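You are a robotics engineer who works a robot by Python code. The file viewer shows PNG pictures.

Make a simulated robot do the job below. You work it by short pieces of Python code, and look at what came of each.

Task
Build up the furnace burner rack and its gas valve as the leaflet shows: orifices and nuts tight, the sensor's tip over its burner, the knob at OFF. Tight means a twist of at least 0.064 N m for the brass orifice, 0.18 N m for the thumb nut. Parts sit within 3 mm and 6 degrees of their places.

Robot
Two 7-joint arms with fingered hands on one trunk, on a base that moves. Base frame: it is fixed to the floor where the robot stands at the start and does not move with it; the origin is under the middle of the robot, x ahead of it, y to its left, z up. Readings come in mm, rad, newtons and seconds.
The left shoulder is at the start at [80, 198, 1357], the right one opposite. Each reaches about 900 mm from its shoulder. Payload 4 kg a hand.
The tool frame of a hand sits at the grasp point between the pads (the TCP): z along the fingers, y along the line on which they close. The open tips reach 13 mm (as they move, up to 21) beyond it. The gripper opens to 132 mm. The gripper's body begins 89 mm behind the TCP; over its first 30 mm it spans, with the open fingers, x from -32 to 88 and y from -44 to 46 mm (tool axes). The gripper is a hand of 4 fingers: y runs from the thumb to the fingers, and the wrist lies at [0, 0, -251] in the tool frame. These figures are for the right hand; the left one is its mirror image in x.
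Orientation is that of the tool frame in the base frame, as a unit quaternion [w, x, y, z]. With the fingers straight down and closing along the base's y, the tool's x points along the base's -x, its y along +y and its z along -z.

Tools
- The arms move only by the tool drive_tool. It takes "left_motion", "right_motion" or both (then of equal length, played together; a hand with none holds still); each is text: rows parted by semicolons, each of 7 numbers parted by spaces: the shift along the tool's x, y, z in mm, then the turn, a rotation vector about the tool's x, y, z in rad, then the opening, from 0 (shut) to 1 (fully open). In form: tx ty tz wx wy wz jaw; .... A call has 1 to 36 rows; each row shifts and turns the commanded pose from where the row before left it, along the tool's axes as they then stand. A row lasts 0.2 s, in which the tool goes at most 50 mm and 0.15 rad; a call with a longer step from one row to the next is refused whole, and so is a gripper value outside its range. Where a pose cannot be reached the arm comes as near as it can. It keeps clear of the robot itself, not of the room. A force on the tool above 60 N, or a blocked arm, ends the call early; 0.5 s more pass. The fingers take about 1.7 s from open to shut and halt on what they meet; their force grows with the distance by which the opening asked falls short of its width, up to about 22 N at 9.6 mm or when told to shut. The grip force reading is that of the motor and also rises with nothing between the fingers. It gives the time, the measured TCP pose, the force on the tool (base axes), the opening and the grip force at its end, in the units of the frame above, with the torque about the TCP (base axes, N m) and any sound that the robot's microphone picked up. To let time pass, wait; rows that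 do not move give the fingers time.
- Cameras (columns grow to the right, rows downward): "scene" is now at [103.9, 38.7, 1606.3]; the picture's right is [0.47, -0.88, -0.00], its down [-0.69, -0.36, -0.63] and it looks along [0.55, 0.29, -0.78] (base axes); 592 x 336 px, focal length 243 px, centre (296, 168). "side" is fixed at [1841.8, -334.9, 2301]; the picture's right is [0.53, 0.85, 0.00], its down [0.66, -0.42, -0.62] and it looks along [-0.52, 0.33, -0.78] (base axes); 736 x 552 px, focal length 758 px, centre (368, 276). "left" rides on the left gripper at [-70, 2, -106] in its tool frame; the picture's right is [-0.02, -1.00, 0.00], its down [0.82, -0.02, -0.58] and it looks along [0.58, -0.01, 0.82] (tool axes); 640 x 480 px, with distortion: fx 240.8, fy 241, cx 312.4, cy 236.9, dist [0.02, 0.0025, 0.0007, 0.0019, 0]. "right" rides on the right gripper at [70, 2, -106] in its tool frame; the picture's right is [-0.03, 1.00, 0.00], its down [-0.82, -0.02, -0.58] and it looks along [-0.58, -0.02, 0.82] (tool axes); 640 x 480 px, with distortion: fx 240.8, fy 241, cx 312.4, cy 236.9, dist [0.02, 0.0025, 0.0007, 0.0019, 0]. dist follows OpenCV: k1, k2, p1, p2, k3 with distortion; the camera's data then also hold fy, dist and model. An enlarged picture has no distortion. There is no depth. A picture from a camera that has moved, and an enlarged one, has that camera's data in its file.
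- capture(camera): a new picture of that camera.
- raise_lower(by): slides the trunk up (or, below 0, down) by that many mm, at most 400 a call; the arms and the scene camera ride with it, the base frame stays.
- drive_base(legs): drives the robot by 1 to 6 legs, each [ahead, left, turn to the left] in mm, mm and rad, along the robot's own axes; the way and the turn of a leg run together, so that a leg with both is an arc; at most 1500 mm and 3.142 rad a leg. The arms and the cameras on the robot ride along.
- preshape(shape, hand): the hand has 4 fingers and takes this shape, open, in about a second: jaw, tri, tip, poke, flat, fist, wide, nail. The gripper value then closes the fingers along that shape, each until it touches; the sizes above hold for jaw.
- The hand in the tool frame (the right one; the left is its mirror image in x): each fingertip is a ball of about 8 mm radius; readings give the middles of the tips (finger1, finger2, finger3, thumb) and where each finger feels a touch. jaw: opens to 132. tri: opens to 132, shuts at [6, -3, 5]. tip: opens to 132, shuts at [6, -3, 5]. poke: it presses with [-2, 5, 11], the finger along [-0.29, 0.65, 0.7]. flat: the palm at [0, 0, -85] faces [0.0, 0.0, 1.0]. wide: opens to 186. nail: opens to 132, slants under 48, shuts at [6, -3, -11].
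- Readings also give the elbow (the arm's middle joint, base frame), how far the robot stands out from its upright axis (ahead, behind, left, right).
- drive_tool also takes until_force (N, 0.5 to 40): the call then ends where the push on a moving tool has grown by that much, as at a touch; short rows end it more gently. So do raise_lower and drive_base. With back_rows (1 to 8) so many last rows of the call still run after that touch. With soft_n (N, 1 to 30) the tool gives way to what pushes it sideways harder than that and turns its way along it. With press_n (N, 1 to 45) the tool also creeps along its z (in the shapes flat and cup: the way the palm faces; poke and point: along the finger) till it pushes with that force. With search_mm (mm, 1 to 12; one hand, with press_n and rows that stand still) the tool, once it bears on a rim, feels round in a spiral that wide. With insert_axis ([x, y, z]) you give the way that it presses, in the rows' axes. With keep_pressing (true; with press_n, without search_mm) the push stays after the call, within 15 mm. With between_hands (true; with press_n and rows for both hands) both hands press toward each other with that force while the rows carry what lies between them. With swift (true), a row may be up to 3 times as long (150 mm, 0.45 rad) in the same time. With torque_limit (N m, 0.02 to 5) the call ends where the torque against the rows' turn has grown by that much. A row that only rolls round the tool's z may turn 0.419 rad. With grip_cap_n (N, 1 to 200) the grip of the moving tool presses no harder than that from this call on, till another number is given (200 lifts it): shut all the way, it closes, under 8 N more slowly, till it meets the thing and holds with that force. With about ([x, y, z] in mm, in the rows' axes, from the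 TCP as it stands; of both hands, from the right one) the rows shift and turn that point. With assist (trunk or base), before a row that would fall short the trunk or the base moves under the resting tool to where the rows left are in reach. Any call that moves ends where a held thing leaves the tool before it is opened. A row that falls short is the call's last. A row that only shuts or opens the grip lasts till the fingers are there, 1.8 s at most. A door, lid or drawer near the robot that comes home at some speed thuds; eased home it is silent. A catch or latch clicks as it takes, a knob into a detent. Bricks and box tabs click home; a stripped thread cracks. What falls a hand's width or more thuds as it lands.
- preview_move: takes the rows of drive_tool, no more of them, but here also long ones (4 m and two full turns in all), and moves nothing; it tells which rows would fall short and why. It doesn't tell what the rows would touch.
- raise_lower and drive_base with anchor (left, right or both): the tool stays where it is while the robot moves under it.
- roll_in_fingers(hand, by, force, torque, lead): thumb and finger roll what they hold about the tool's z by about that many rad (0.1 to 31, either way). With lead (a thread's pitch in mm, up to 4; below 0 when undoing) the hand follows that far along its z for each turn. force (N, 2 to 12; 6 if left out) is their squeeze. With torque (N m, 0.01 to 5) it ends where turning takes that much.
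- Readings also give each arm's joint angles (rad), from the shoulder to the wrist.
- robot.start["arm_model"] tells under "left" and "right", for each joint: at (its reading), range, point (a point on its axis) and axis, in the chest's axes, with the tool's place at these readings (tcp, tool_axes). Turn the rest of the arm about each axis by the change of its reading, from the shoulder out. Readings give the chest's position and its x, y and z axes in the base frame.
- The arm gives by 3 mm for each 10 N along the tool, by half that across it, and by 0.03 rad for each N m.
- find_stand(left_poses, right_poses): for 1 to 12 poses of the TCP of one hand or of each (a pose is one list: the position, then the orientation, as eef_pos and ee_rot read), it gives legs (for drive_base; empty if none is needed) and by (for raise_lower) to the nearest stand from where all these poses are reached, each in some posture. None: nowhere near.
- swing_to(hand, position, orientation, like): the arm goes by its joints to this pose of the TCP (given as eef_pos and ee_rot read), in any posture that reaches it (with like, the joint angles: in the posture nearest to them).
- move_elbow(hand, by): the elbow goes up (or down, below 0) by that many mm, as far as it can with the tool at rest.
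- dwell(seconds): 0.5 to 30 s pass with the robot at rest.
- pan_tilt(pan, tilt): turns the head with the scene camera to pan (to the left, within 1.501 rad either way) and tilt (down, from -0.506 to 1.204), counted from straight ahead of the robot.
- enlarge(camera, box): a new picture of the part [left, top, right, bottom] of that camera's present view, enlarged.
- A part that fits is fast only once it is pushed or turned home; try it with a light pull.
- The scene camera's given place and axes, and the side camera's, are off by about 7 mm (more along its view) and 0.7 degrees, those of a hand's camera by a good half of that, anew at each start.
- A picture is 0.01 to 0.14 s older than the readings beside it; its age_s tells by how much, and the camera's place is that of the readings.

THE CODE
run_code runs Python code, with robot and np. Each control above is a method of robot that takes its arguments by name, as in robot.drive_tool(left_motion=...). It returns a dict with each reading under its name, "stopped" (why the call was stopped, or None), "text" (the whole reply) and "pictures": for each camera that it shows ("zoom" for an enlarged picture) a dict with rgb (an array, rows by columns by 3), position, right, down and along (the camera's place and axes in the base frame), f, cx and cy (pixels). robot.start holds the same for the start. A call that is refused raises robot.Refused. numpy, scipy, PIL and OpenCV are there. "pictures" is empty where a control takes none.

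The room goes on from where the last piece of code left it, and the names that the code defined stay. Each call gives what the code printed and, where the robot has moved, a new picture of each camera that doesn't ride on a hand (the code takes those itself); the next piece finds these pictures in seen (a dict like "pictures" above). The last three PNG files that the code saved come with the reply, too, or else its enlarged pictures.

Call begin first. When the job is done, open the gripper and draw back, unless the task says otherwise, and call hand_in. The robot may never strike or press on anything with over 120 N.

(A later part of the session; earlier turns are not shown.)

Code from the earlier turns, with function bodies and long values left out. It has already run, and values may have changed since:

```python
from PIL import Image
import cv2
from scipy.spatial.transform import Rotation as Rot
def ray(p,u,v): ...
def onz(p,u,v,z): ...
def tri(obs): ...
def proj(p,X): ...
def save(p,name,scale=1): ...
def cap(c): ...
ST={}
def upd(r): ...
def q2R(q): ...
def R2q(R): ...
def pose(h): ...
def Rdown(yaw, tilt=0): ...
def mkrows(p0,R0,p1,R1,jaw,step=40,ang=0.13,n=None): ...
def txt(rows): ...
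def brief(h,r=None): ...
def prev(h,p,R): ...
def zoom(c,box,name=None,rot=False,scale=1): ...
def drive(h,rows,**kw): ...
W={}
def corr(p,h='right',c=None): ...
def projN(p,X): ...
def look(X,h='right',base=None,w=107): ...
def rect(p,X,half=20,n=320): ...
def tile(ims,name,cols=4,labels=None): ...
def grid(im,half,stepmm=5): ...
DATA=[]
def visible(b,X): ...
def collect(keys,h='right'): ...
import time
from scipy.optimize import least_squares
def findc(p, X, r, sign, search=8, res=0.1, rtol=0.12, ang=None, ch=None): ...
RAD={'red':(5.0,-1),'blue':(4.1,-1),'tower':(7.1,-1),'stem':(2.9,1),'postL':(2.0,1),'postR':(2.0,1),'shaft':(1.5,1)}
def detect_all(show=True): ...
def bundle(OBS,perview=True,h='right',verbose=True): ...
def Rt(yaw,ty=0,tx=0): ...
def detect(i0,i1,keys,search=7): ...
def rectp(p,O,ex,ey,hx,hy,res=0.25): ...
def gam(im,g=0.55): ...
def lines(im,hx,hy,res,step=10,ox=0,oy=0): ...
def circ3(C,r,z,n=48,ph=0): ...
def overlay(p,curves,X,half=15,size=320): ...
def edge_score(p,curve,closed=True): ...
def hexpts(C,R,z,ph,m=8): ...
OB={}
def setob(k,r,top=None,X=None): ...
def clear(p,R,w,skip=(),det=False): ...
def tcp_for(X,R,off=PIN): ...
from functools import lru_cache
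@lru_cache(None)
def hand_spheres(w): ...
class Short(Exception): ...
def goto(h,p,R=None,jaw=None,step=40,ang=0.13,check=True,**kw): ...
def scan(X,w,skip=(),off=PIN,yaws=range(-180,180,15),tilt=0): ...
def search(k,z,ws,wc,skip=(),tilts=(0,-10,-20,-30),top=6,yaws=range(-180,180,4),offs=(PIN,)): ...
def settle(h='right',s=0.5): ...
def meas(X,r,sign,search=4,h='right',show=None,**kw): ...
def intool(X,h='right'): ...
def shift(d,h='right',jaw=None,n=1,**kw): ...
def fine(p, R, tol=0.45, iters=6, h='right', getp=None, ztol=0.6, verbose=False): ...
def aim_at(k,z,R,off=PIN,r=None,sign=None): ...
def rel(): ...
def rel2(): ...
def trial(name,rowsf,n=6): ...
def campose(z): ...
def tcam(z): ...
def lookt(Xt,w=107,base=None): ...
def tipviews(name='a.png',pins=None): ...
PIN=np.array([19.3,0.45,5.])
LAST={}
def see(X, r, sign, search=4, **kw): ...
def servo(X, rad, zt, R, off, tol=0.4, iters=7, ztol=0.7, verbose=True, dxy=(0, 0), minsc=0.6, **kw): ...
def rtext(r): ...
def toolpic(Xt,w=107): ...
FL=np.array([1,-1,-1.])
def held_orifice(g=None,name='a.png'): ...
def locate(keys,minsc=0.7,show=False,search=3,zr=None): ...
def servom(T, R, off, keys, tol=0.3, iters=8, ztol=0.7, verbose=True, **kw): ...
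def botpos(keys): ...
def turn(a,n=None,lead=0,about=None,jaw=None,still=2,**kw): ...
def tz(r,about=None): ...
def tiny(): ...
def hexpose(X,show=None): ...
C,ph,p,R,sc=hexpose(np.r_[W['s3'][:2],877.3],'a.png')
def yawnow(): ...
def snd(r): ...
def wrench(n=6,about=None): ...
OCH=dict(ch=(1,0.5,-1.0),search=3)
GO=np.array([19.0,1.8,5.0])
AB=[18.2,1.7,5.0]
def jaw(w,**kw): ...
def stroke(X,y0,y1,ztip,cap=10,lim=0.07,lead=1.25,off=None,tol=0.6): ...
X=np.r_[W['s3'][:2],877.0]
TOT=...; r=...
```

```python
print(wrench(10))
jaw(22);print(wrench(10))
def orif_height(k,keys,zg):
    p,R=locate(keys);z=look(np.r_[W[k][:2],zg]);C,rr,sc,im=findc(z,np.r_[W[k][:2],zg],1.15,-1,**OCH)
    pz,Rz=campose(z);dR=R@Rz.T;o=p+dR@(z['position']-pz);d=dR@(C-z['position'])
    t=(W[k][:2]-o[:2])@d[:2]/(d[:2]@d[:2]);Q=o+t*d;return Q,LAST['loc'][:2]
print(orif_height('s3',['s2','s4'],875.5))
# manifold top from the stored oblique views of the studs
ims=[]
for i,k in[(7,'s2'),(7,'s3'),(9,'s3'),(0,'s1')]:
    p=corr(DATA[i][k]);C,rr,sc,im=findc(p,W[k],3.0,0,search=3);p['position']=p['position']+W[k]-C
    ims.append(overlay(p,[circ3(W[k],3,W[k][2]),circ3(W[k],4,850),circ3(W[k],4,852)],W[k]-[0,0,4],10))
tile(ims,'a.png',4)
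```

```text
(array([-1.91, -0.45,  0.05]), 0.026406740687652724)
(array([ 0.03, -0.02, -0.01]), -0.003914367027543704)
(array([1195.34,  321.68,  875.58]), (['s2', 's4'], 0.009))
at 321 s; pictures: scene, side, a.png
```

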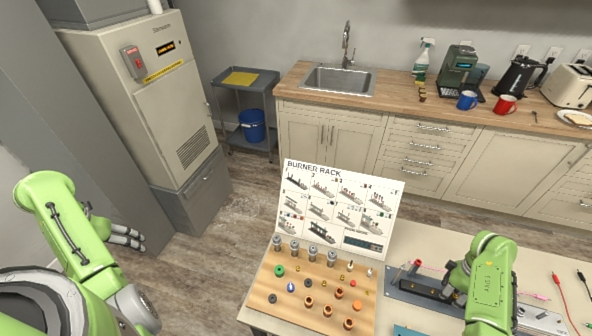

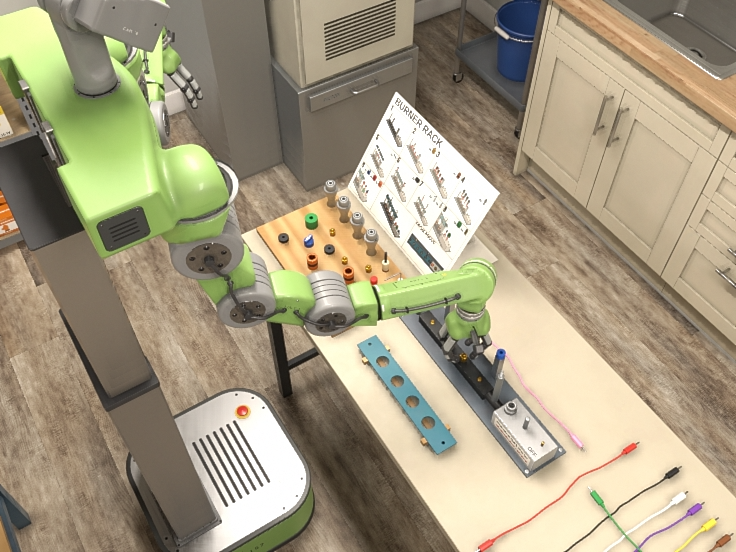

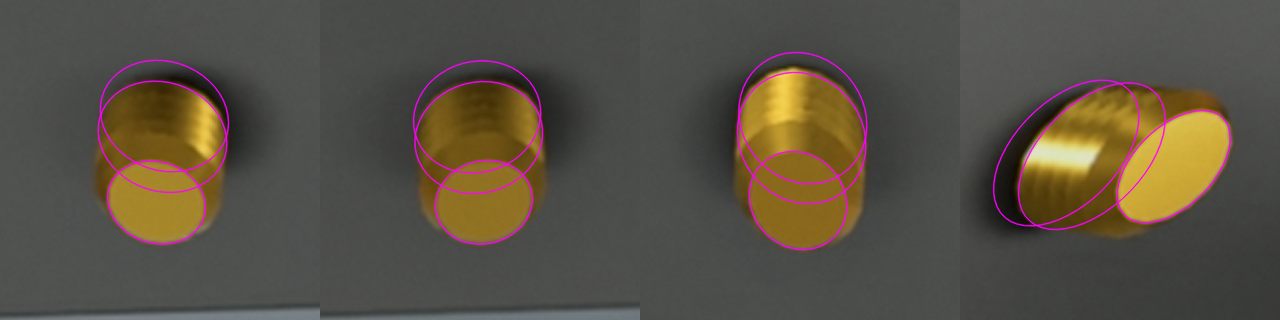

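```python
for i in range(4):
    X[2]=max(874.2,877.4-TOT/360*1.25)
    r=stroke(X,103,-17,863.0,lim=0.08);TOT+=103-yawnow()
    F,T=wrench(8);print('   TOT %.0f'%TOT,F,'T %.3f'%T)
    if r['stopped'] or T>0.05:break
    jaw(22)
held_orifice(np.array([19,2,-6.5]),'b.png')
```

```text
stroke hex 45 intool [19.27  1.6  -7.52] -> yaw -17.2 None [-0.18, -1.15, 0.25] Tz 0.013 []
   TOT 620 [ 0.23 -0.89  0.09] T 0.007
stroke hex 44 intool [18.62  1.82 -7.17] -> yaw -16.8 None [-0.62, 0.13, 0.29] Tz 0.007 []
   TOT 740 [-0.04  0.39  0.01] T 0.029
stroke hex 45 intool [18.81  2.02 -6.46] -> yaw -16.8 None [-0.2, 1.01, -0.04] Tz 0.009 []
   TOT 859 [-1.03  0.83 -0.01] T 0.004
stroke hex 45 intool [19.03  1.21 -6.3 ] -> yaw -16.8 None [-0.62, -0.79, -0.14] Tz -0.007 []
   TOT 979 [-0.33 -1.51  0.14] T 0.009
dot [18.9  2.9 -6.5] r 1.14 sc 0.97
at 385 s; pictures: scene, side, b.png
```

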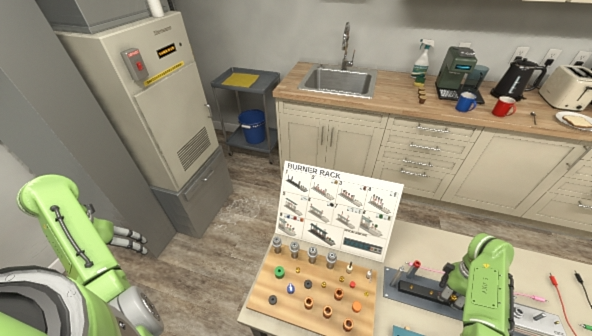

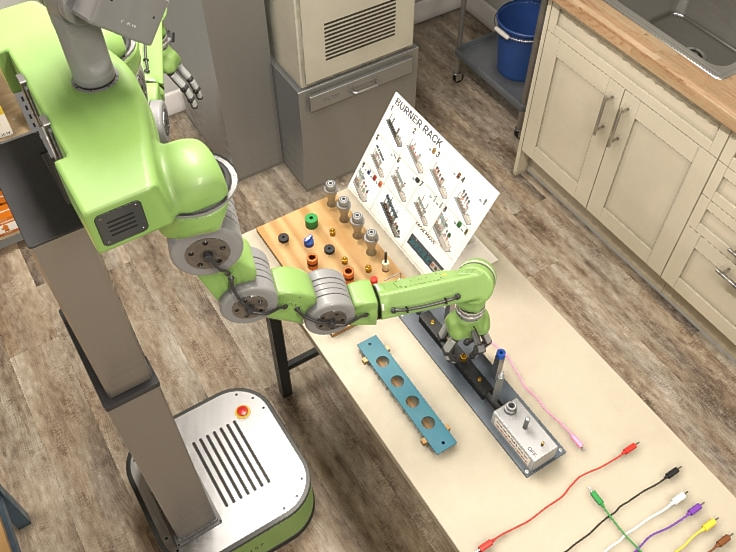

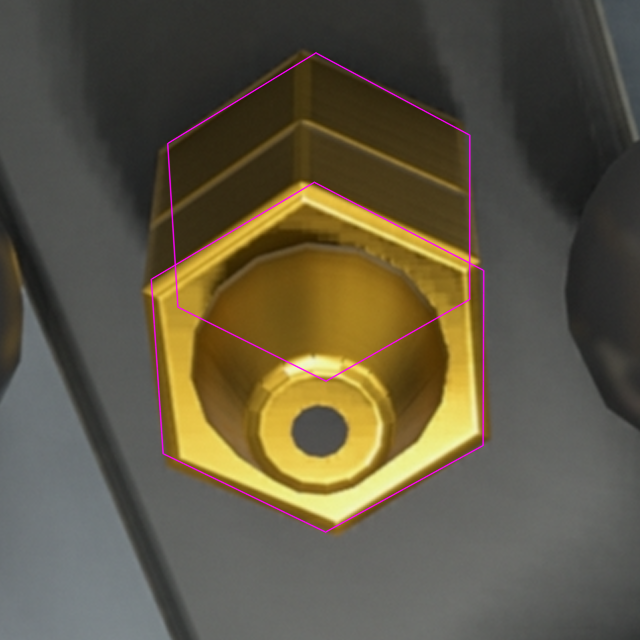

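```python
print(orif_height('s3',['s2','s4'],874.5))
X[2]=874.2
r=stroke(X,45,15,863.0,lim=0.08);TOT+=45-yawnow();F,T=wrench(8);print('   TOT %.0f'%TOT,F,'T %.3f'%T)
C,ph,p,R,sc=hexpose(X,'a.png');print(ph)
```

```text
(array([1195.35,  321.7 ,  873.95]), (['s2', 's4'], 0.007))
stroke hex 47 intool [19.35  1.89 -6.76] -> yaw 14.8 None [0.5, 2.08, -0.03] Tz 0.004 []
   TOT 1009 [0.27 1.79 0.03] T 0.005
16.0
at 396 s; pictures: scene, side, a.png
```

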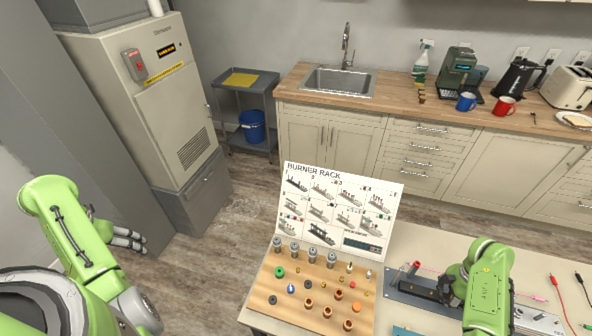

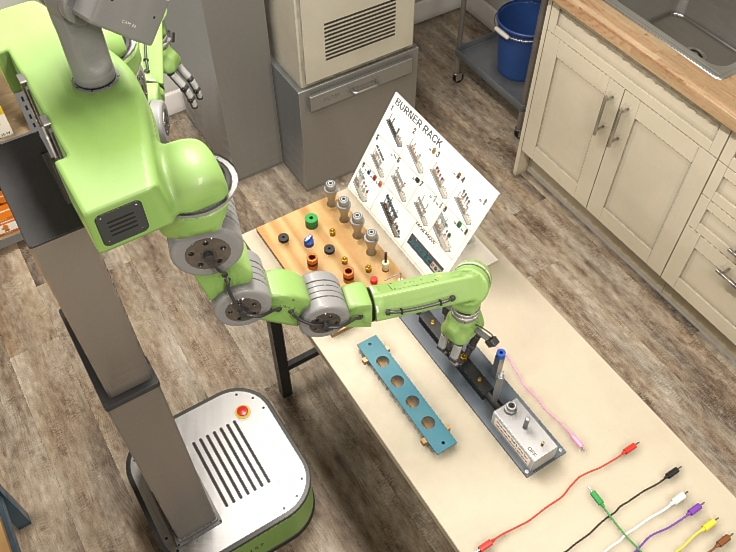

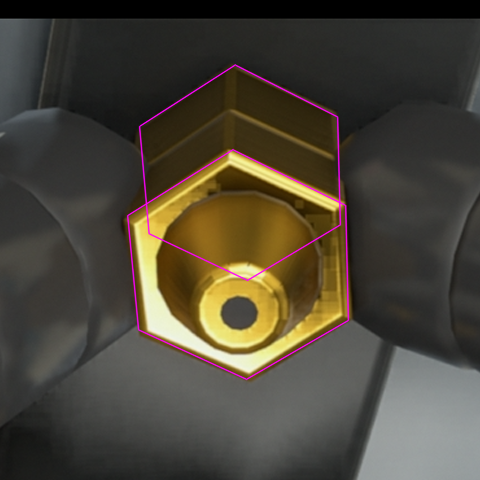

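```python
def step_turn(X,deg,lim=0.09,n=4):
    y=yawnow();r=turn(np.radians(deg),n=max(2,int(np.ceil(deg/3))),lead=1.25,torque_limit=lim)
    F,T=wrench(n);C,ph,p,R,sc=hexpose(X,'a.png')
    print('  yaw %.1f hex %.0f lag %.1f'%(yawnow(),ph,(ph-yawnow()+30)%60-30),F,'T %.3f'%T,r['stopped'],snd(r),ST['right_grip_width']);return y-yawnow(),T,r
for i in range(2):
    d,T,r=step_turn(X,15);TOT+=d
    if r['stopped'] or T>0.04:break
else:
    jaw(22);r=stroke(X,105,90,862.5);TOT+=105-yawnow()
    for i in range(7):
        d,T,r=step_turn(X,15);TOT+=d
        if r['stopped'] or T>0.04:break
print(TOT)
```

```text
yaw 0.1 hex 1 lag 0.9 [0.2  2.42 0.19] T 0.013 None [] 4.8
  yaw -14.9 hex 48 lag 2.9 [-1.07  3.06  0.12] T 0.027 None [] 4.8
stroke hex 49 intool [19.18  1.37 -6.9 ] -> yaw 90.0 None [-0.13, -1.79, 0.08] Tz 0.054 []
  yaw 74.7 hex 22 lag 7.3 [ 1.52 -1.97 -0.02] T 0.041 None [] 7.7
1069.4976679047838
at 416 s; pictures: scene, side, a.png
```

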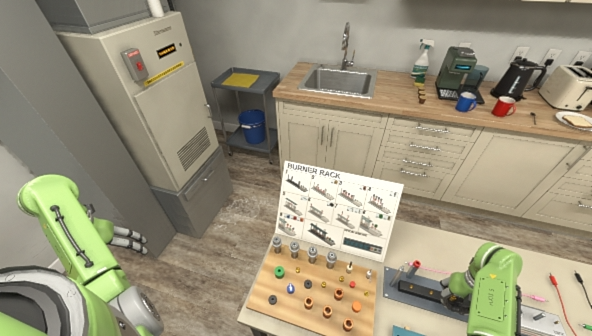

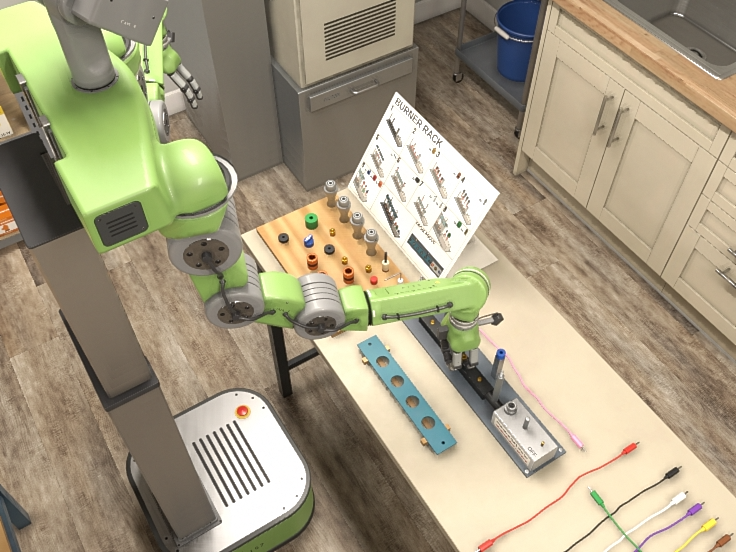

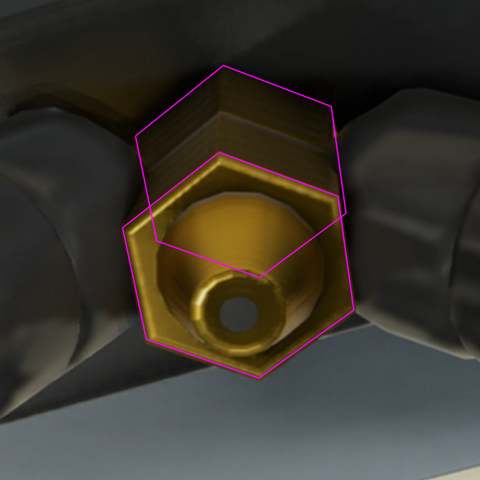

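```python
jaw(0,grip_cap_n=18);print(wrench(6),ST['right_gripper_force'])
for i in range(8):
    d,T,r=step_turn(X,8,n=8);TOT+=d
    if T>0.095:break
print(TOT)
```

```text
(array([ 1.4 , -1.99, -0.13]), 0.04676437581797664) 17.7
  yaw 67.2 hex 13 lag 5.8 [ 1.36 -1.36 -0.09] T 0.082 None [] 7.1
  yaw 59.1 hex 8 lag 8.9 [ 0.09 -2.07 -0.09] T 0.105 None [] 7.1
1085.1450433549987
at 430 s; pictures: scene, side, a.png
```

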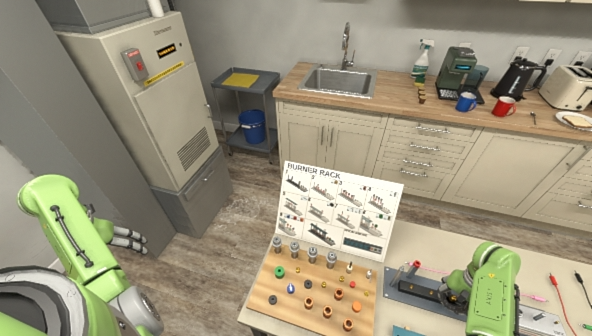

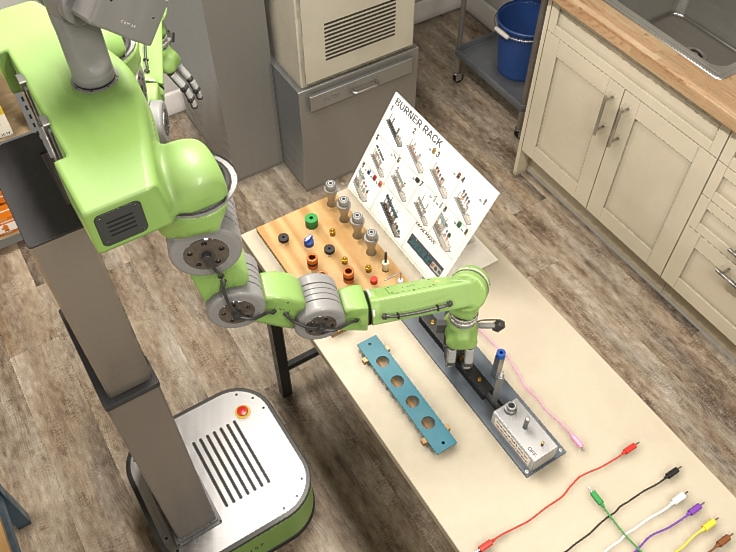

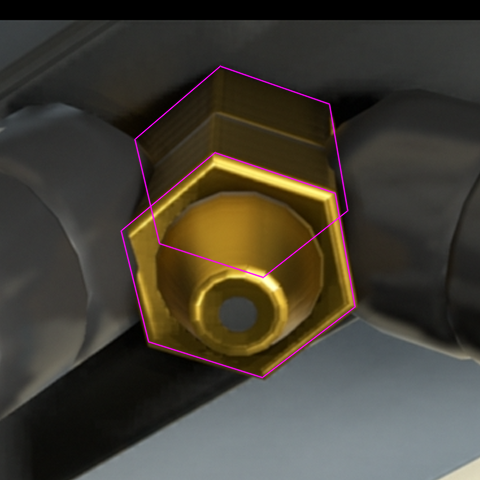

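```python
print(wrench(16))
jaw(22);print(wrench(10));C,ph,p,R,sc=hexpose(X,'a.png');print(ph)
print(orif_height('s3',['s2','s4'],873.6))
shift([0,0,30],n=2);shift([0,0,100],n=3)
OB['q3']=(*W['s3'][:2],8,874)
W['q3']=np.r_[W['s3'][:2],873.7]
for k,sk in[('o3',())]:
    for t in(0,-10,-20):scan([*W[k][:2],847.5],21,(k,),off=PIN,yaws=range(-104,-30,6),tilt=t)
```

```text
(array([-0.12, -2.05, -0.02]), 0.10345850587223887)
(array([0.07, 0.12, 0.02]), 0.0027048186521987892)
10.0
(array([1195.22,  321.81,  873.75]), (['s4'], 0.008))
  t0 x19 -104:-3 -98:-1 -92:2 -86:5 -80:6 -74:5 -68:4 -62:-0 -56:-5 -50:-9 -44:-11 -38:-10 -32:-6
  t-10 x19 -104:-4 -98:-3 -92:-1 -86:1 -80:4 -74:5 -68:5 -62:5 -56:2 -50:-1 -44:-4 -38:-5 -32:-5
  t-20 x19 -104:-5 -98:-5 -92:-5 -86:-3 -80:-0 -74:3 -68:6 -62:7 -56:7 -50:5 -44:4 -38:1 -32:0
at 446 s; pictures: scene, side, a.png
```

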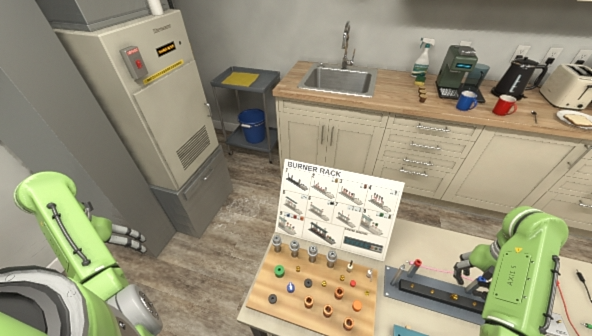

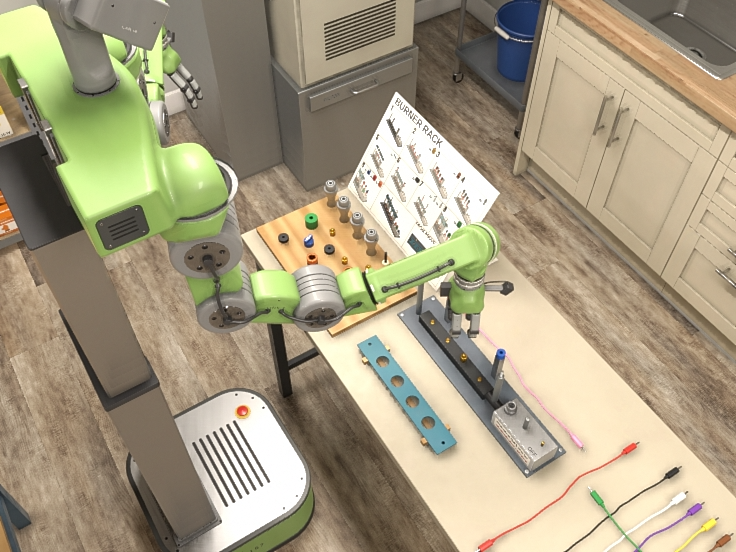

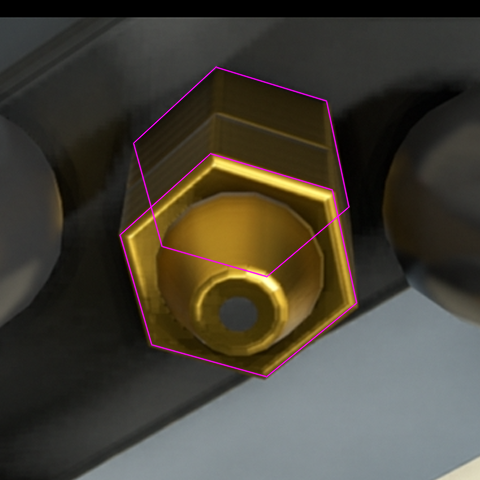

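```python
for k in['s1','s2','s4']:OB['q'+k[1]]=(*W[k][:2],8,874)
for k,ys in[('s1',range(100,165,5)),('s4',range(20,85,5)),('s2',range(-180,180,15))]:
    print(k)
    for w in(21,10):scan([*W[k][:2],863],w,('q'+k[1],),off=GO,yaws=ys)
print('far pair')
for k,ys in[('s1',range(-80,-15,5)),('s4',range(-160,-95,5))]:
    print(k)
    for w in(21,10):scan([*W[k][:2],863],w,('q'+k[1],),off=np.array([-18,1.8,5]),yaws=ys)
for k in['s1','s2','s4']:del OB['q'+k[1]]
print(ST['right_joint angles'],yawnow(),ST['trunk travel left (down, up)'])
```

```text
s1
  t0 x19 100:-4 105:0 110:4 115:9 120:7 125:3 130:1 135:-1 140:-2 145:-2 150:-1 155:1 160:-3
  t0 x19 100:-2 105:1 110:5 115:9 120:11 125:8 130:5 135:3 140:1 145:0 150:0 155:1 160:-3
s4
  t0 x19 20:-3 25:1 30:-2 35:-3 40:-4 45:-4 50:-2 55:0 60:4 65:7 70:6 75:2 80:-1
  t0 x19 20:-3 25:1 30:-1 35:-1 40:-1 45:0 50:2 55:5 60:8 65:10 70:7 75:4 80:1
s2
  t0 x19 -180:12 -165:6 -150:-2 -135:-4 -120:4 -105:6 -90:-2 -75:4 -60:7 -45:-1 -30:-1 -15:5 0:2 15:-4 30:-2 45:-4 60:4 75:12 90:10 105:13 120:7 135:-1 150:-1 165:5
  t0 x19 -180:10 -165:5 -150:-1 -135:0 -120:8 -105:9 -90:1 -75:5 -60:11 -45:3 -30:0 -15:5 0:3 15:-2 30:-1 45:0 60:8 75:16 90:14 105:17 120:11 135:3 150:0 165:5
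far pair
s1
  t0 x-18 -80:-2 -75:1 -70:4 -65:7 -60:3 -55:0 -50:-2 -45:-3 -40:-4 -35:-3 -30:-1 -25:-0 -20:-4
  t0 x-18 -80:-0 -75:3 -70:6 -65:9 -60:8 -55:5 -50:2 -45:0 -40:-1 -35:-1 -30:0 -25:-1 -20:-4
s4
  t0 x-18 -160:-4 -155:-0 -150:-0 -145:-2 -140:-2 -135:-1 -130:1 -125:3 -120:6 -115:8 -110:4 -105:-0 -100:-4
  t0 x-18 -160:-4 -155:-0 -150:1 -145:1 -140:2 -135:3 -130:5 -125:8 -120:11 -115:8 -110:4 -105:1 -100:-2
[0.311, 0.04, 0.939, 0.908, 2.229, 2.414, -2.25] 58.821425009913995 [-824.0, 16.0]
at 446 s; pictures: none, as the robot has not moved
```

```python
def addq(k):
    OB['q'+k[1]]=(*W[k][:2],3.2,873.8);OB['q'+k[1]+'h']=(*W[k][:2],8,867.6)
addq('s3')
for t in(0,-4):
  for w in(20,10):scan([*W['s4'][:2],863.5],w,(),off=GO,yaws=range(20,85,5),tilt=t)
for w in(20,10):scan([*W['s1'][:2],863.5],w,(),off=GO,yaws=range(100,165,5))
def travel(p,R,zsafe=1000,jaw=None):
    # rise, go across while turning (never through yaw 180 the wrong way), then come down to p
    p0,R0=pose('right')
    if p0[2]<zsafe-15: goto('right',[p0[0],p0[1],zsafe],R0,step=35)
    y0=yawnow();y1=np.degrees(np.arctan2(R[1,0],R[0,0]));p0,R0=pose('right');p1=np.array([p[0],p[1],max(zsafe,p[2])])
    if abs(y1-y0)>150: goto('right',(p0+p1)/2,Rt((y0+y1)/2),jaw)
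    goto('right',p1,R,jaw)
    if p1[2]-p[2]>1: goto('right',p,R,step=25)
R=Rt(-84)
travel(tcp_for([*W['o3'][:2],925],R,PIN),R,jaw=21/132);settle();brief('right')
servo(W['o3'],RAD['o3'],925,R,PIN,tol=1,ztol=2,**OCH)
shift([0,0,-45],n=5,until_force=3);print(ST['stopped']);servo(W['o3'],RAD['o3'],880,R,PIN,tol=0.6,**OCH)
save(cap('right'),'a.png',1.5)
```

```text
t0 x19 20:-3 25:1 30:-0 35:-1 40:-0 45:1 50:2 55:5 60:8 65:9 70:6 75:2 80:-1
  t0 x19 20:-3 25:1 30:2 35:2 40:3 45:4 50:7 55:9 60:12 65:10 70:7 75:4 80:1
  t-4 x19 20:-7 25:-3 30:0 35:1 40:2 45:3 50:4 55:6 60:8 65:6 70:3 75:-1 80:-3
  t-4 x19 20:-7 25:-3 30:0 35:3 40:5 45:6 50:8 55:10 60:8 65:6 70:4 75:1 80:-1
  t0 x19 100:-3 105:0 110:5 115:9 120:11 125:14 130:18 135:14 140:11 145:8 150:4 155:1 160:-3
  t0 x19 100:-2 105:1 110:5 115:9 120:11 125:14 130:17 135:14 140:11 145:8 150:4 155:1 160:-3
right pos [800.4 267.7 929.7] yaw -83.7 z [-0.003, 0.003, -1.0] F [-0.4, -0.5, -0.1] T [0.04, 0.03, 0.0] w 21.9 gf 0.0 stop None
  servo 1 err [0.28 0.6  0.19] tilt [0.3  0.1  0.35] C [802.11 246.94 858.25] sc 0.91
None
  servo 3 err [-0.27  0.22  0.51] tilt [0.2  0.03 0.26] C [802.13 247.13 858.25] sc 0.91
at 458 s; pictures: scene, side, a.png
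```

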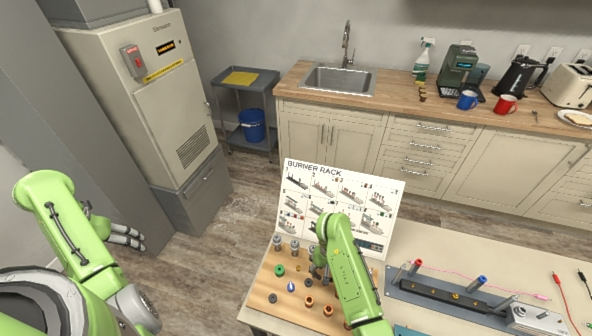

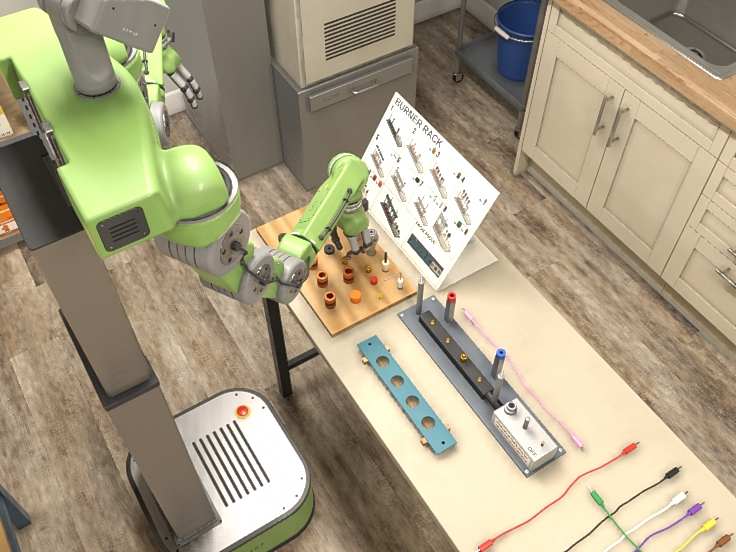

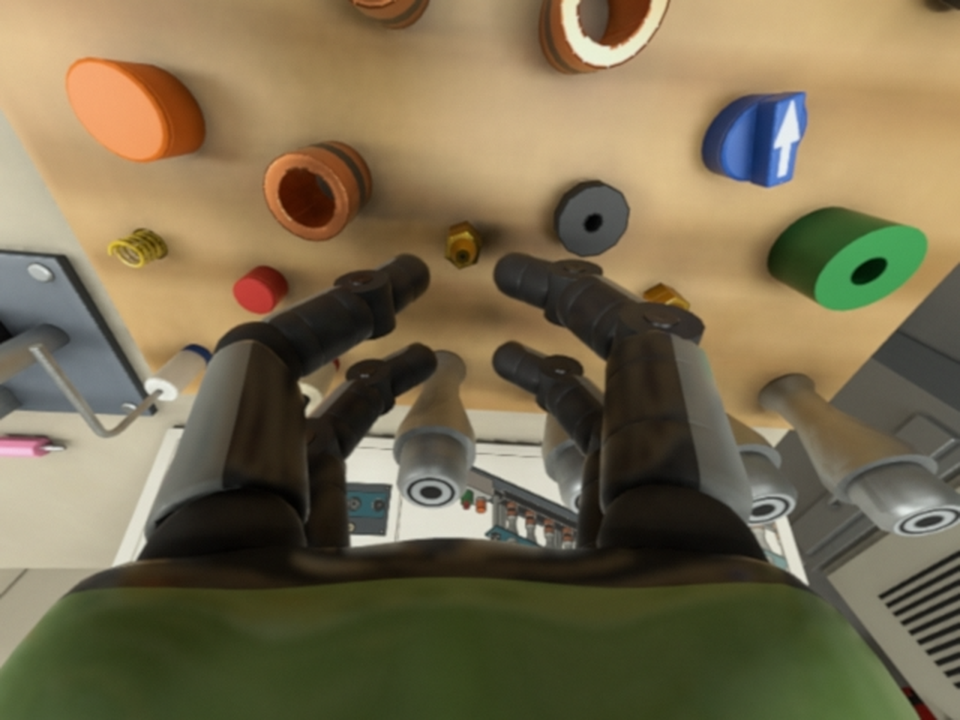

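```python
def pick_orifice(k,R,z=847.3,z0=880):
    r=shift([0,0,z-z0+6],n=5,until_force=2.5)
    if r['stopped']: raise Short(r['stopped'])
    servo(W[k],RAD[k],z+6,R,GO,tol=0.6,**OCH)
    r=shift([0,0,-6],n=2,until_force=2.5)
    if r['stopped']: raise Short(r['stopped'])
    e=servo(W[k],RAD[k],z,R,GO,tol=0.5,**OCH);print(settle()['right_mean force'])
    if np.hypot(*e[:2])>0.9: raise Short('not centred')
    jaw(0,grip_cap_n=10);r=settle()
    C,ph,p,R0,sc=hexpose(W[k]);d=R0.T@(C-p);print('gripped',d,'lag',(ph-yawnow()+30)%60-30,r['right_touch'],r['right_mean force'])
    shift([0,0,24],n=3);shift([0,0,100],n=4);del OB[k]
    return held_orifice(d)
dot=pick_orifice('o3',R)
```

```text
servo 2 err [ 0.05 -0.34  0.66] tilt [0.23 0.16 0.35] C [801.02 246.57 858.25] sc 0.92
  servo 0 err [-0.39  0.17  0.44] tilt [0.27 0.08 0.34] C [802.63 246.51 858.25] sc 0.93
[0.06, 0.11, -0.16]
gripped [17.71  0.39 -6.41] lag -5.323473678657734 [[18.3, 6.8, 4.6], None, None, [17.7, -7.4, 4.1]] [0.28, -0.21, -0.09]
dot [17.6   0.41 -6.41] r 1.14 sc 0.91
at 466 s; pictures: scene, side, a.png
```

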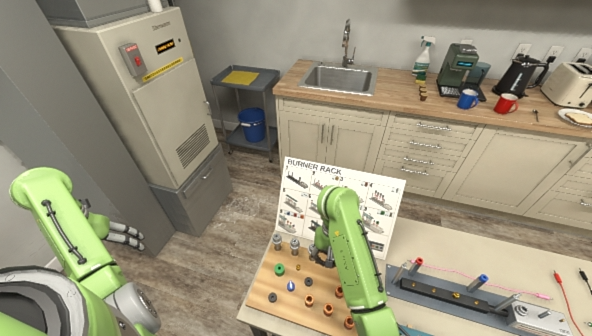

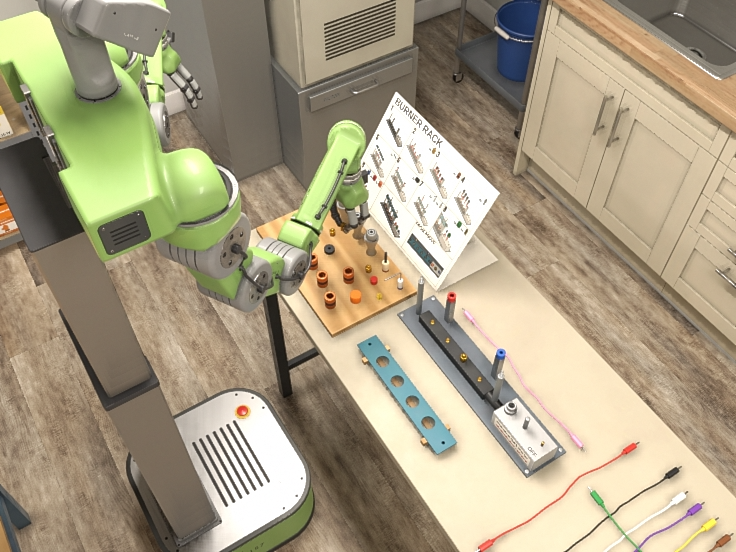

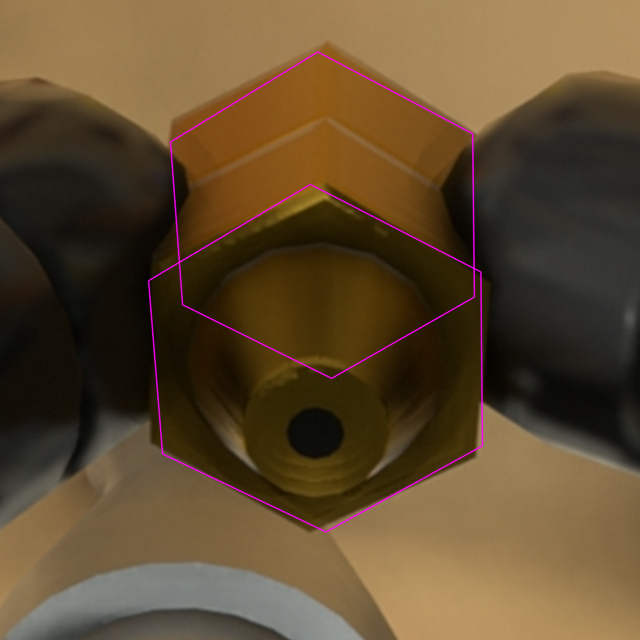

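```python
@lru_cache(None)
def hand_spheres(w):
    h=w/2+8;S=[]
    for sx in(18.7,-17.3):
        for sy in(1,-1):
            dip=[h+16-max(0,h-30)*0.3,-10.5,8.5] if sy>0 else [h+11.5-max(0,h-30)*0.2,-14,8.5]
            ch=np.array([[h,5,8],dip,[44.5+0.52*(h-14.6),-43,9.5],[30,-88,11.5]])
            for a,b in zip(ch[:-1],ch[1:]):
                for t in np.linspace(0,1,7):
                    q=a+(b-a)*t;S.append([sx,sy*q[0],q[1],q[2]])
    for z in(-95,-110,-130):
        for x in np.linspace(-24,24,6):
            for y in np.linspace(-36,36,8):S.append([x,y,z,10])
    for x in(45,60,76):
        for z in(-104,-120):S.append([x,2,z,14])
    return np.array(S)
for w in(19,6):scan([*W['s4'][:2],863.5],w,(),off=GO,yaws=range(20,85,5))
from scipy.optimize import minimize
def seg(a,b,n=10,t0=0.1,t1=0.9): t=np.linspace(t0,t1,n)[:,None];return a*(1-t)+b*t
def held_orifice(g,name='a.png'):
    q=toolpic(g+[0,0,10]);C,rr,sc,im=findc(q,g*FL,1.15,-1,search=3,ch=(1,0.5,-1.0));dot=C*FL
    ph0=max((edge_score(q,hexpts(C,8.0,C[2]-6.5,ph)),ph) for ph in np.arange(-30,30,1.))[1]
    def model(x):
        Rr=Rot.from_rotvec([x[0]/22.2,x[1]/22.2,0]).as_matrix()
        return circ3([0,0],8.0,-6.5,6,x[2])@Rr.T+C,circ3([0,0],8.05,-22.2,6,x[2])@Rr.T+C,Rr
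    def sc_(x):
        t,b,_=model(x);return edge_score(q,np.vstack([seg(b[0],b[1]),seg(b[0],b[5])]))*2+edge_score(q,np.vstack([seg(t[3],t[2]),seg(t[3],t[4])]))
    best=max((sc_([a,b,ph0])-0.15*(a*a+b*b),a,b) for a in np.arange(-1.2,1.21,0.15) for b in np.arange(-2.4,2.41,0.15))
    t,b,Rr=model([best[1],best[2],ph0]);bot=(C+Rr@[0,0,-22.2])*FL
    tile([overlay(q,[t,b],C-[0,0,11],14,400)],name,1);print('dot',dot,'bot',bot,'ph',ph0,'sc %.2f'%sc);LAST['bot']=bot;return dot
CH={}
def locate(keys,minsc=0.7,show=False,search=3,zr=None):
    b=corr(cap('right'));obs=[];ims=[]
    for k in keys:
        u,v=projN(b,W[k])[0]
        if not(15<u<625 and 15<v<350): continue
        z=look(W[k],base=b);C,rr,sc,im=findc(z,W[k],*RAD[k],search=search,rtol=0.05,ch=CH.get(k));ims.append(cv2.putText(cv2.resize(im,(160,160)),'%s %.2f'%(k,sc),(2,12),0,0.4,(255,0,255)))
        if sc>minsc: obs.append((k,z,projN(z,C)[0],sc))
    if show and ims: tile(ims,'loc.png',6)
    if not obs: raise Short('no landmark')
    p,R=campose(b);pe,Re=pose('right');pm=(p+pe)/2;rm=Rot.from_matrix(Re@R.T).as_rotvec()/2
    def res(x):
        dR=Rot.from_rotvec(x[3:]*1e-3).as_matrix();out=[]
        for k,z,uv,sc in obs:
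            q=dict(z);pz,_=campose(z);q['position']=p+x[:3]+dR@(z['position']-pz)
            for a in('right','down','along'):q[a]=dR@z[a]
            out+=list((projN(q,W[k])[0]-uv)/z['f']*np.linalg.norm(W[k]-q['position'])/0.07)
        return np.r_[out,(x[:3]-(pm-p))/0.5,(x[3:]-rm*1e3)/1.3]
    f=least_squares(res,np.zeros(6),loss='soft_l1',f_scale=3);x=f.x
    LAST['loc']=([o[0] for o in obs],round(float(np.sqrt(np.mean(res(x)[:2*len(obs)]**2))*0.07),3),x)
    return p+x[:3],Rot.from_rotvec(x[3:]*1e-3).as_matrix()@R
for i in '1234':W['q'+i]=np.r_[W['s'+i][:2],873.75];RAD['q'+i]=(1.15,-1);CH['q'+i]=(1,0.5,-1.0);RAD['s'+i]=(3.0,0)
R=Rt(68)
travel(tcp_for([*W['s4'][:2],985],R,dot+[0,0,22.2]),R,1000);settle();brief('right')
dot=held_orifice(dot);BOT=LAST['bot']
LK=['s4','q3','s2','s1','blue','red','tower','stem','scr3','scr4','postR']
servom([*W['s4'][:2],975],R,BOT,LK,tol=1,ztol=2)
shift([0,0,-80],n=8,until_force=3);print(ST['stopped'])
servom([*W['s4'][:2],895],R,BOT,LK,tol=0.6,show=True)
save(cap('right'),'b.png',1.5)
```

```text
t0 x19 20:-4 25:-0 30:1 35:1 40:2 45:4 50:6 55:8 60:11 65:9 70:5 75:2 80:-1
  t0 x19 20:-4 25:-0 30:4 35:5 40:7 45:9 50:11 55:14 60:13 65:10 70:7 75:4 80:1
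right pos [1248.4  305.5  997.9] yaw 68.0 z [-0.007, -0.004, -1.0] F [0.2, -0.3, 0.9] T [-0.02, -0.01, -0.01] w 6.2 gf 10.0 stop None
dot [17.56 -0.34 -6.41] bot [18.01  0.41 15.77] ph -4.0 sc 0.94
  servom 1 err [-0.13  0.39  0.09] tilt [-0.03 -0.31  0.01] (['s4', 'q3', 's2', 's1', 'blue', 'red', 'tower', 'stem', 'postR'], 0.089, array([-0.06,  0.28,  0.06, -1.61, -0.87,  0.  ]))
None
  servom 3 err [-0.01  0.05 -0.03] tilt [-0.11  0.33  0.04] (['s1', 'blue', 'tower'], 0.024, array([ 0.25,  0.34, -0.13,  1.32,  1.44,  0.35]))
at 479 s; pictures: scene, side, a.png, loc.png, b.png
```

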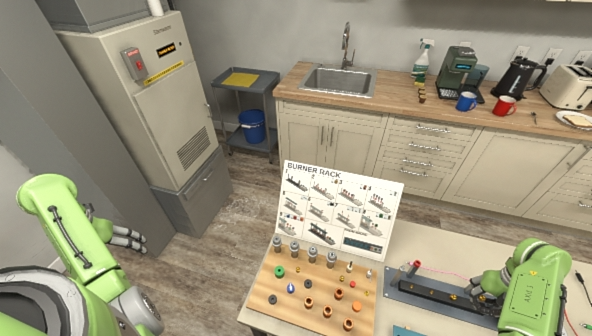

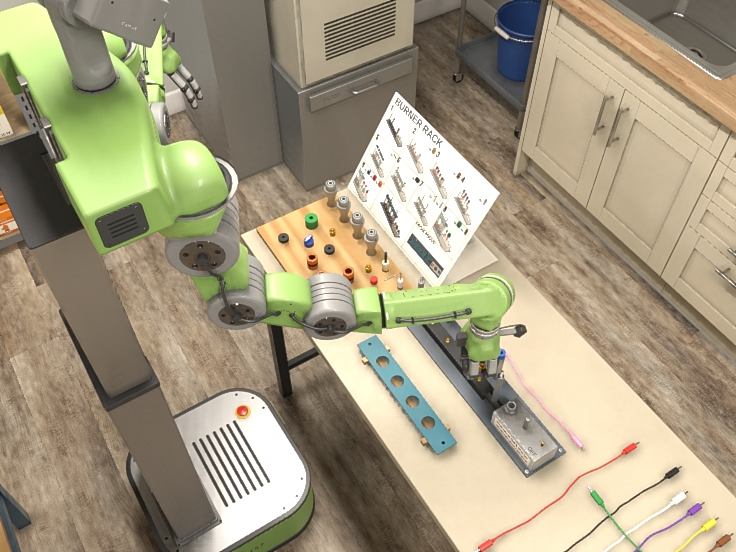

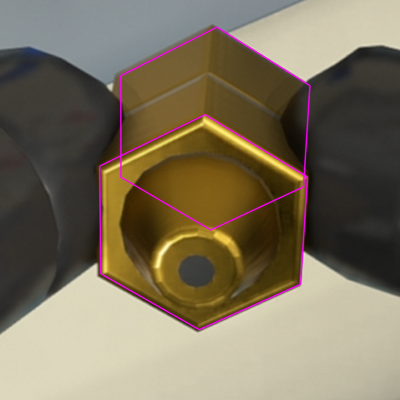

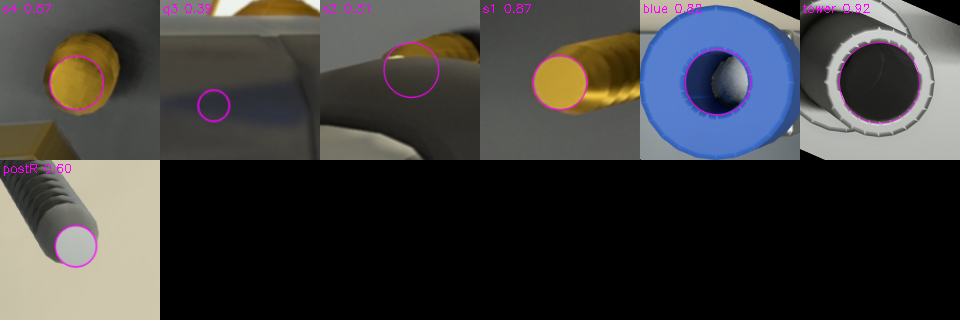

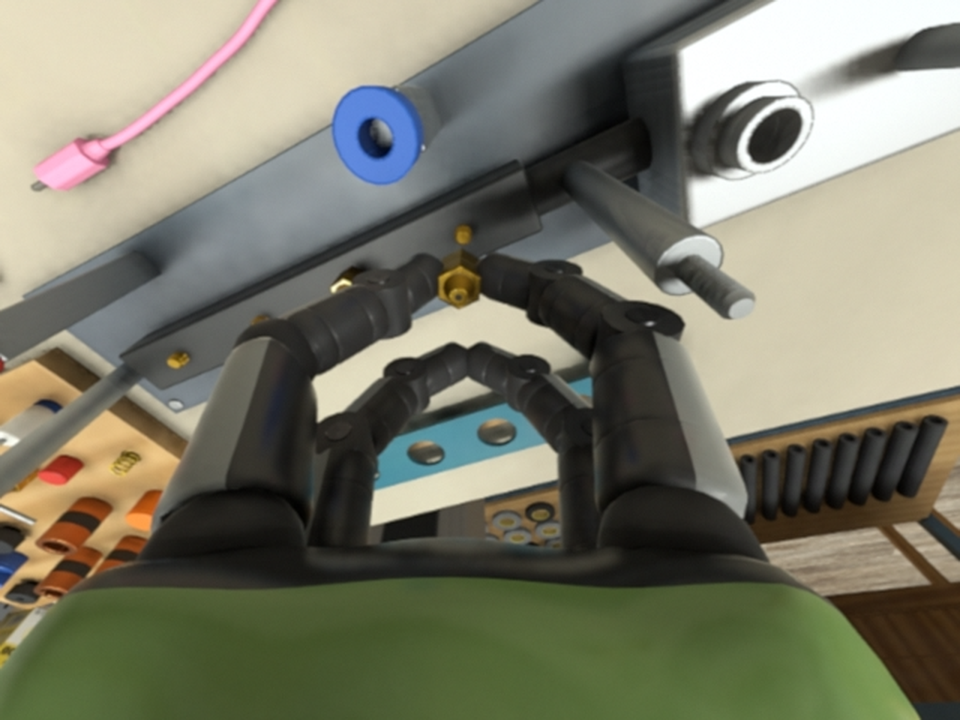

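```python
def set_orifice(k,R,LK,dot,z0):
    global BOT
    r=shift([0,0,862-z0],n=5,until_force=3)
    if r['stopped']: raise Short(r['stopped'])
    dot=held_orifice(dot);BOT=0.6*LAST['bot']+0.4*(dot+[0,0,22.2])
    e=servom([*W[k][:2],861],R,BOT,LK,tol=0.35)
    if np.hypot(*e[:2])>0.7: raise Short('not centred')
    for i in range(9):
        r=shift([0,0,-2 if i<2 else -1],n=2,until_force=3);r2=settle();F=r2['right_mean force']
        if r['stopped'] or F[2]>2.5:break
    print(i,r['stopped'],F,botpos(LK),LAST['loc'][0]);return held_orifice(dot)
def pulltest(LK):
    up=0
    for i in range(5):
        r=shift([0,0,1.2],n=1,until_force=3);up+=1.2;F=settle()['right_mean force']
        if F[2]<-1.5:break
    print('pull',up,F,botpos(LK));return F[2]<-1.5,up
LK4=['s1','s2','q3','blue','tower','stem']
dot=set_orifice('s4',R,LK4,dot,895)
AB=list(dot*[1,1,0]+[-0.8,-0.3,5])
r=turn(np.radians(36),lead=1.25,torque_limit=0.12,still=3);print(r['stopped'],r['right_mean force'],yawnow(),snd(r));TOT=36
ok,up=pulltest(LK4)
```

```text
dot [17.79 -0.03 -6.41] bot [18.39 -0.18 15.78] ph -4.0 sc 0.92
  servom 7 err [-0.47 -0.14  0.1 ] tilt [-0.03 -0.19  0.01] (['s1', 'blue', 'tower'], 0.004, array([-0.87,  0.37, -0.45, -0.33,  1.65, -0.43]))
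5 None [0.32, -0.48, 3.2] [1255.57  322.04  854.53] ['blue', 'tower']
dot [17.78 -0.27 -6.41] bot [17.78 -0.27 15.79] ph -3.0 sc 0.90
None [1.18, 0.23, 3.46] 31.794698808943526 []
pull 3.5999999999999996 [0.82, 0.3, -2.44] [1255.53  321.73  854.98]
at 498 s; pictures: scene, side, a.png
```

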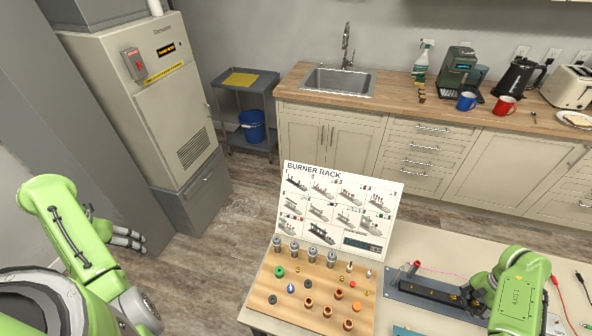

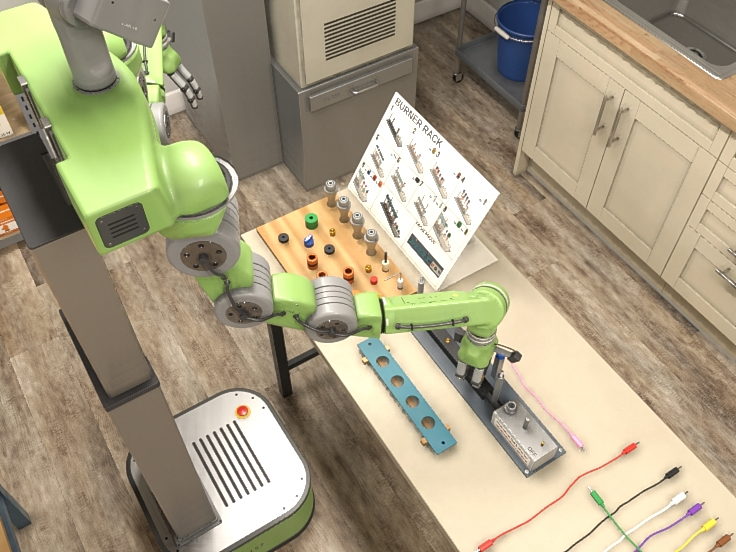

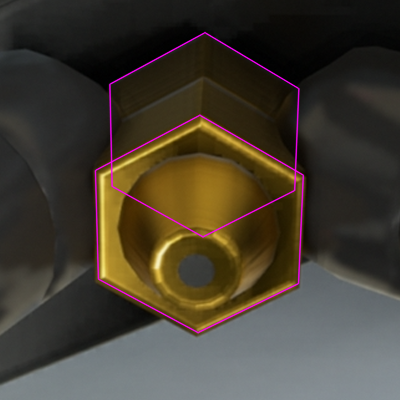

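```python
GO=np.array([19.0,1.2,5.0]);AB=[18.2,1.1,5.0]
wrap=lambda a:(a+30)%60-30
def run_strokes(k,y0,y1,until,nmax=30,wopen=19.5):
    global TOT,PH
    X=np.r_[W[k][:2],877.];log=[]
    for i in range(nmax):
        X[2]=max(873.7,877.3-TOT/360*1.25);zt=max(863.3,X[2]-11.5)
        jaw(wopen)
        d=np.radians(yawnow()-y0)
        if abs(d)>0.02:
            r=turn(d,n=int(np.ceil(abs(d)/0.12)),until_force=5)
            if r['stopped']: print('back turn stopped',r['stopped']);return False
        servo(X,RAD['o1'],zt,Rt(y0),GO,tol=0.7,verbose=False,ztol=1.0,**OCH)
        jaw(0,grip_cap_n=10)
        C,ph0,p,R,sc=hexpose(X);TOT+=wrap(PH-ph0);ys=yawnow()
        r=turn(np.radians(ys-y1),lead=1.25,torque_limit=0.09,still=3)
        C,PH,p,R,sc=hexpose(X);dy=ys-yawnow();slip=wrap(PH-ph0+dy);TOT+=dy-slip
        F=np.array(r.get('right_mean force',r['right_force']))
        log.append('%.0f(slip %.0f,lag %.0f,F %.1f,T %.2f)'%(TOT,slip,wrap(PH-yawnow()),np.linalg.norm(F),tz(r)))
        if r['stopped'] or snd(r) or slip>12 or TOT>=until: break
    print(' '.join(log),r['stopped'],snd(r));return True
t0=time.time()
shift([0,0,-2]);C,PH,p,R0,sc=hexpose(np.r_[W['s4'][:2],877.]);print(PH)
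run_strokes('s4',69,33,400);print(time.time()-t0);tiny()
```

```text
29.0
80(slip -9,lag 12,F 1.7,T -0.02) 96(slip 20,lag -4,F 0.9,T 0.00) None []
44.438881397247314
at 512 s; pictures: scene, side, z.png
```

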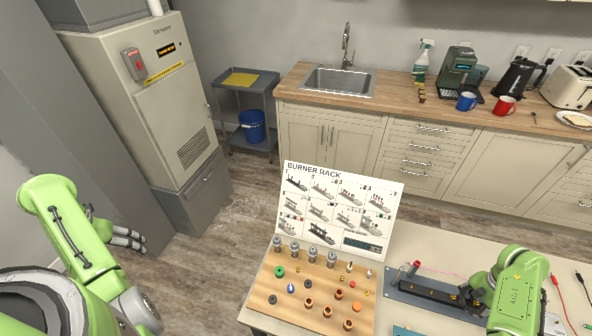

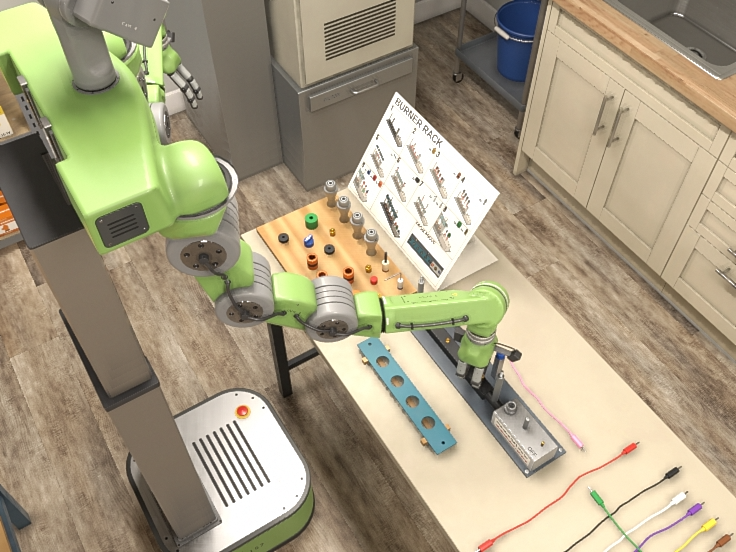

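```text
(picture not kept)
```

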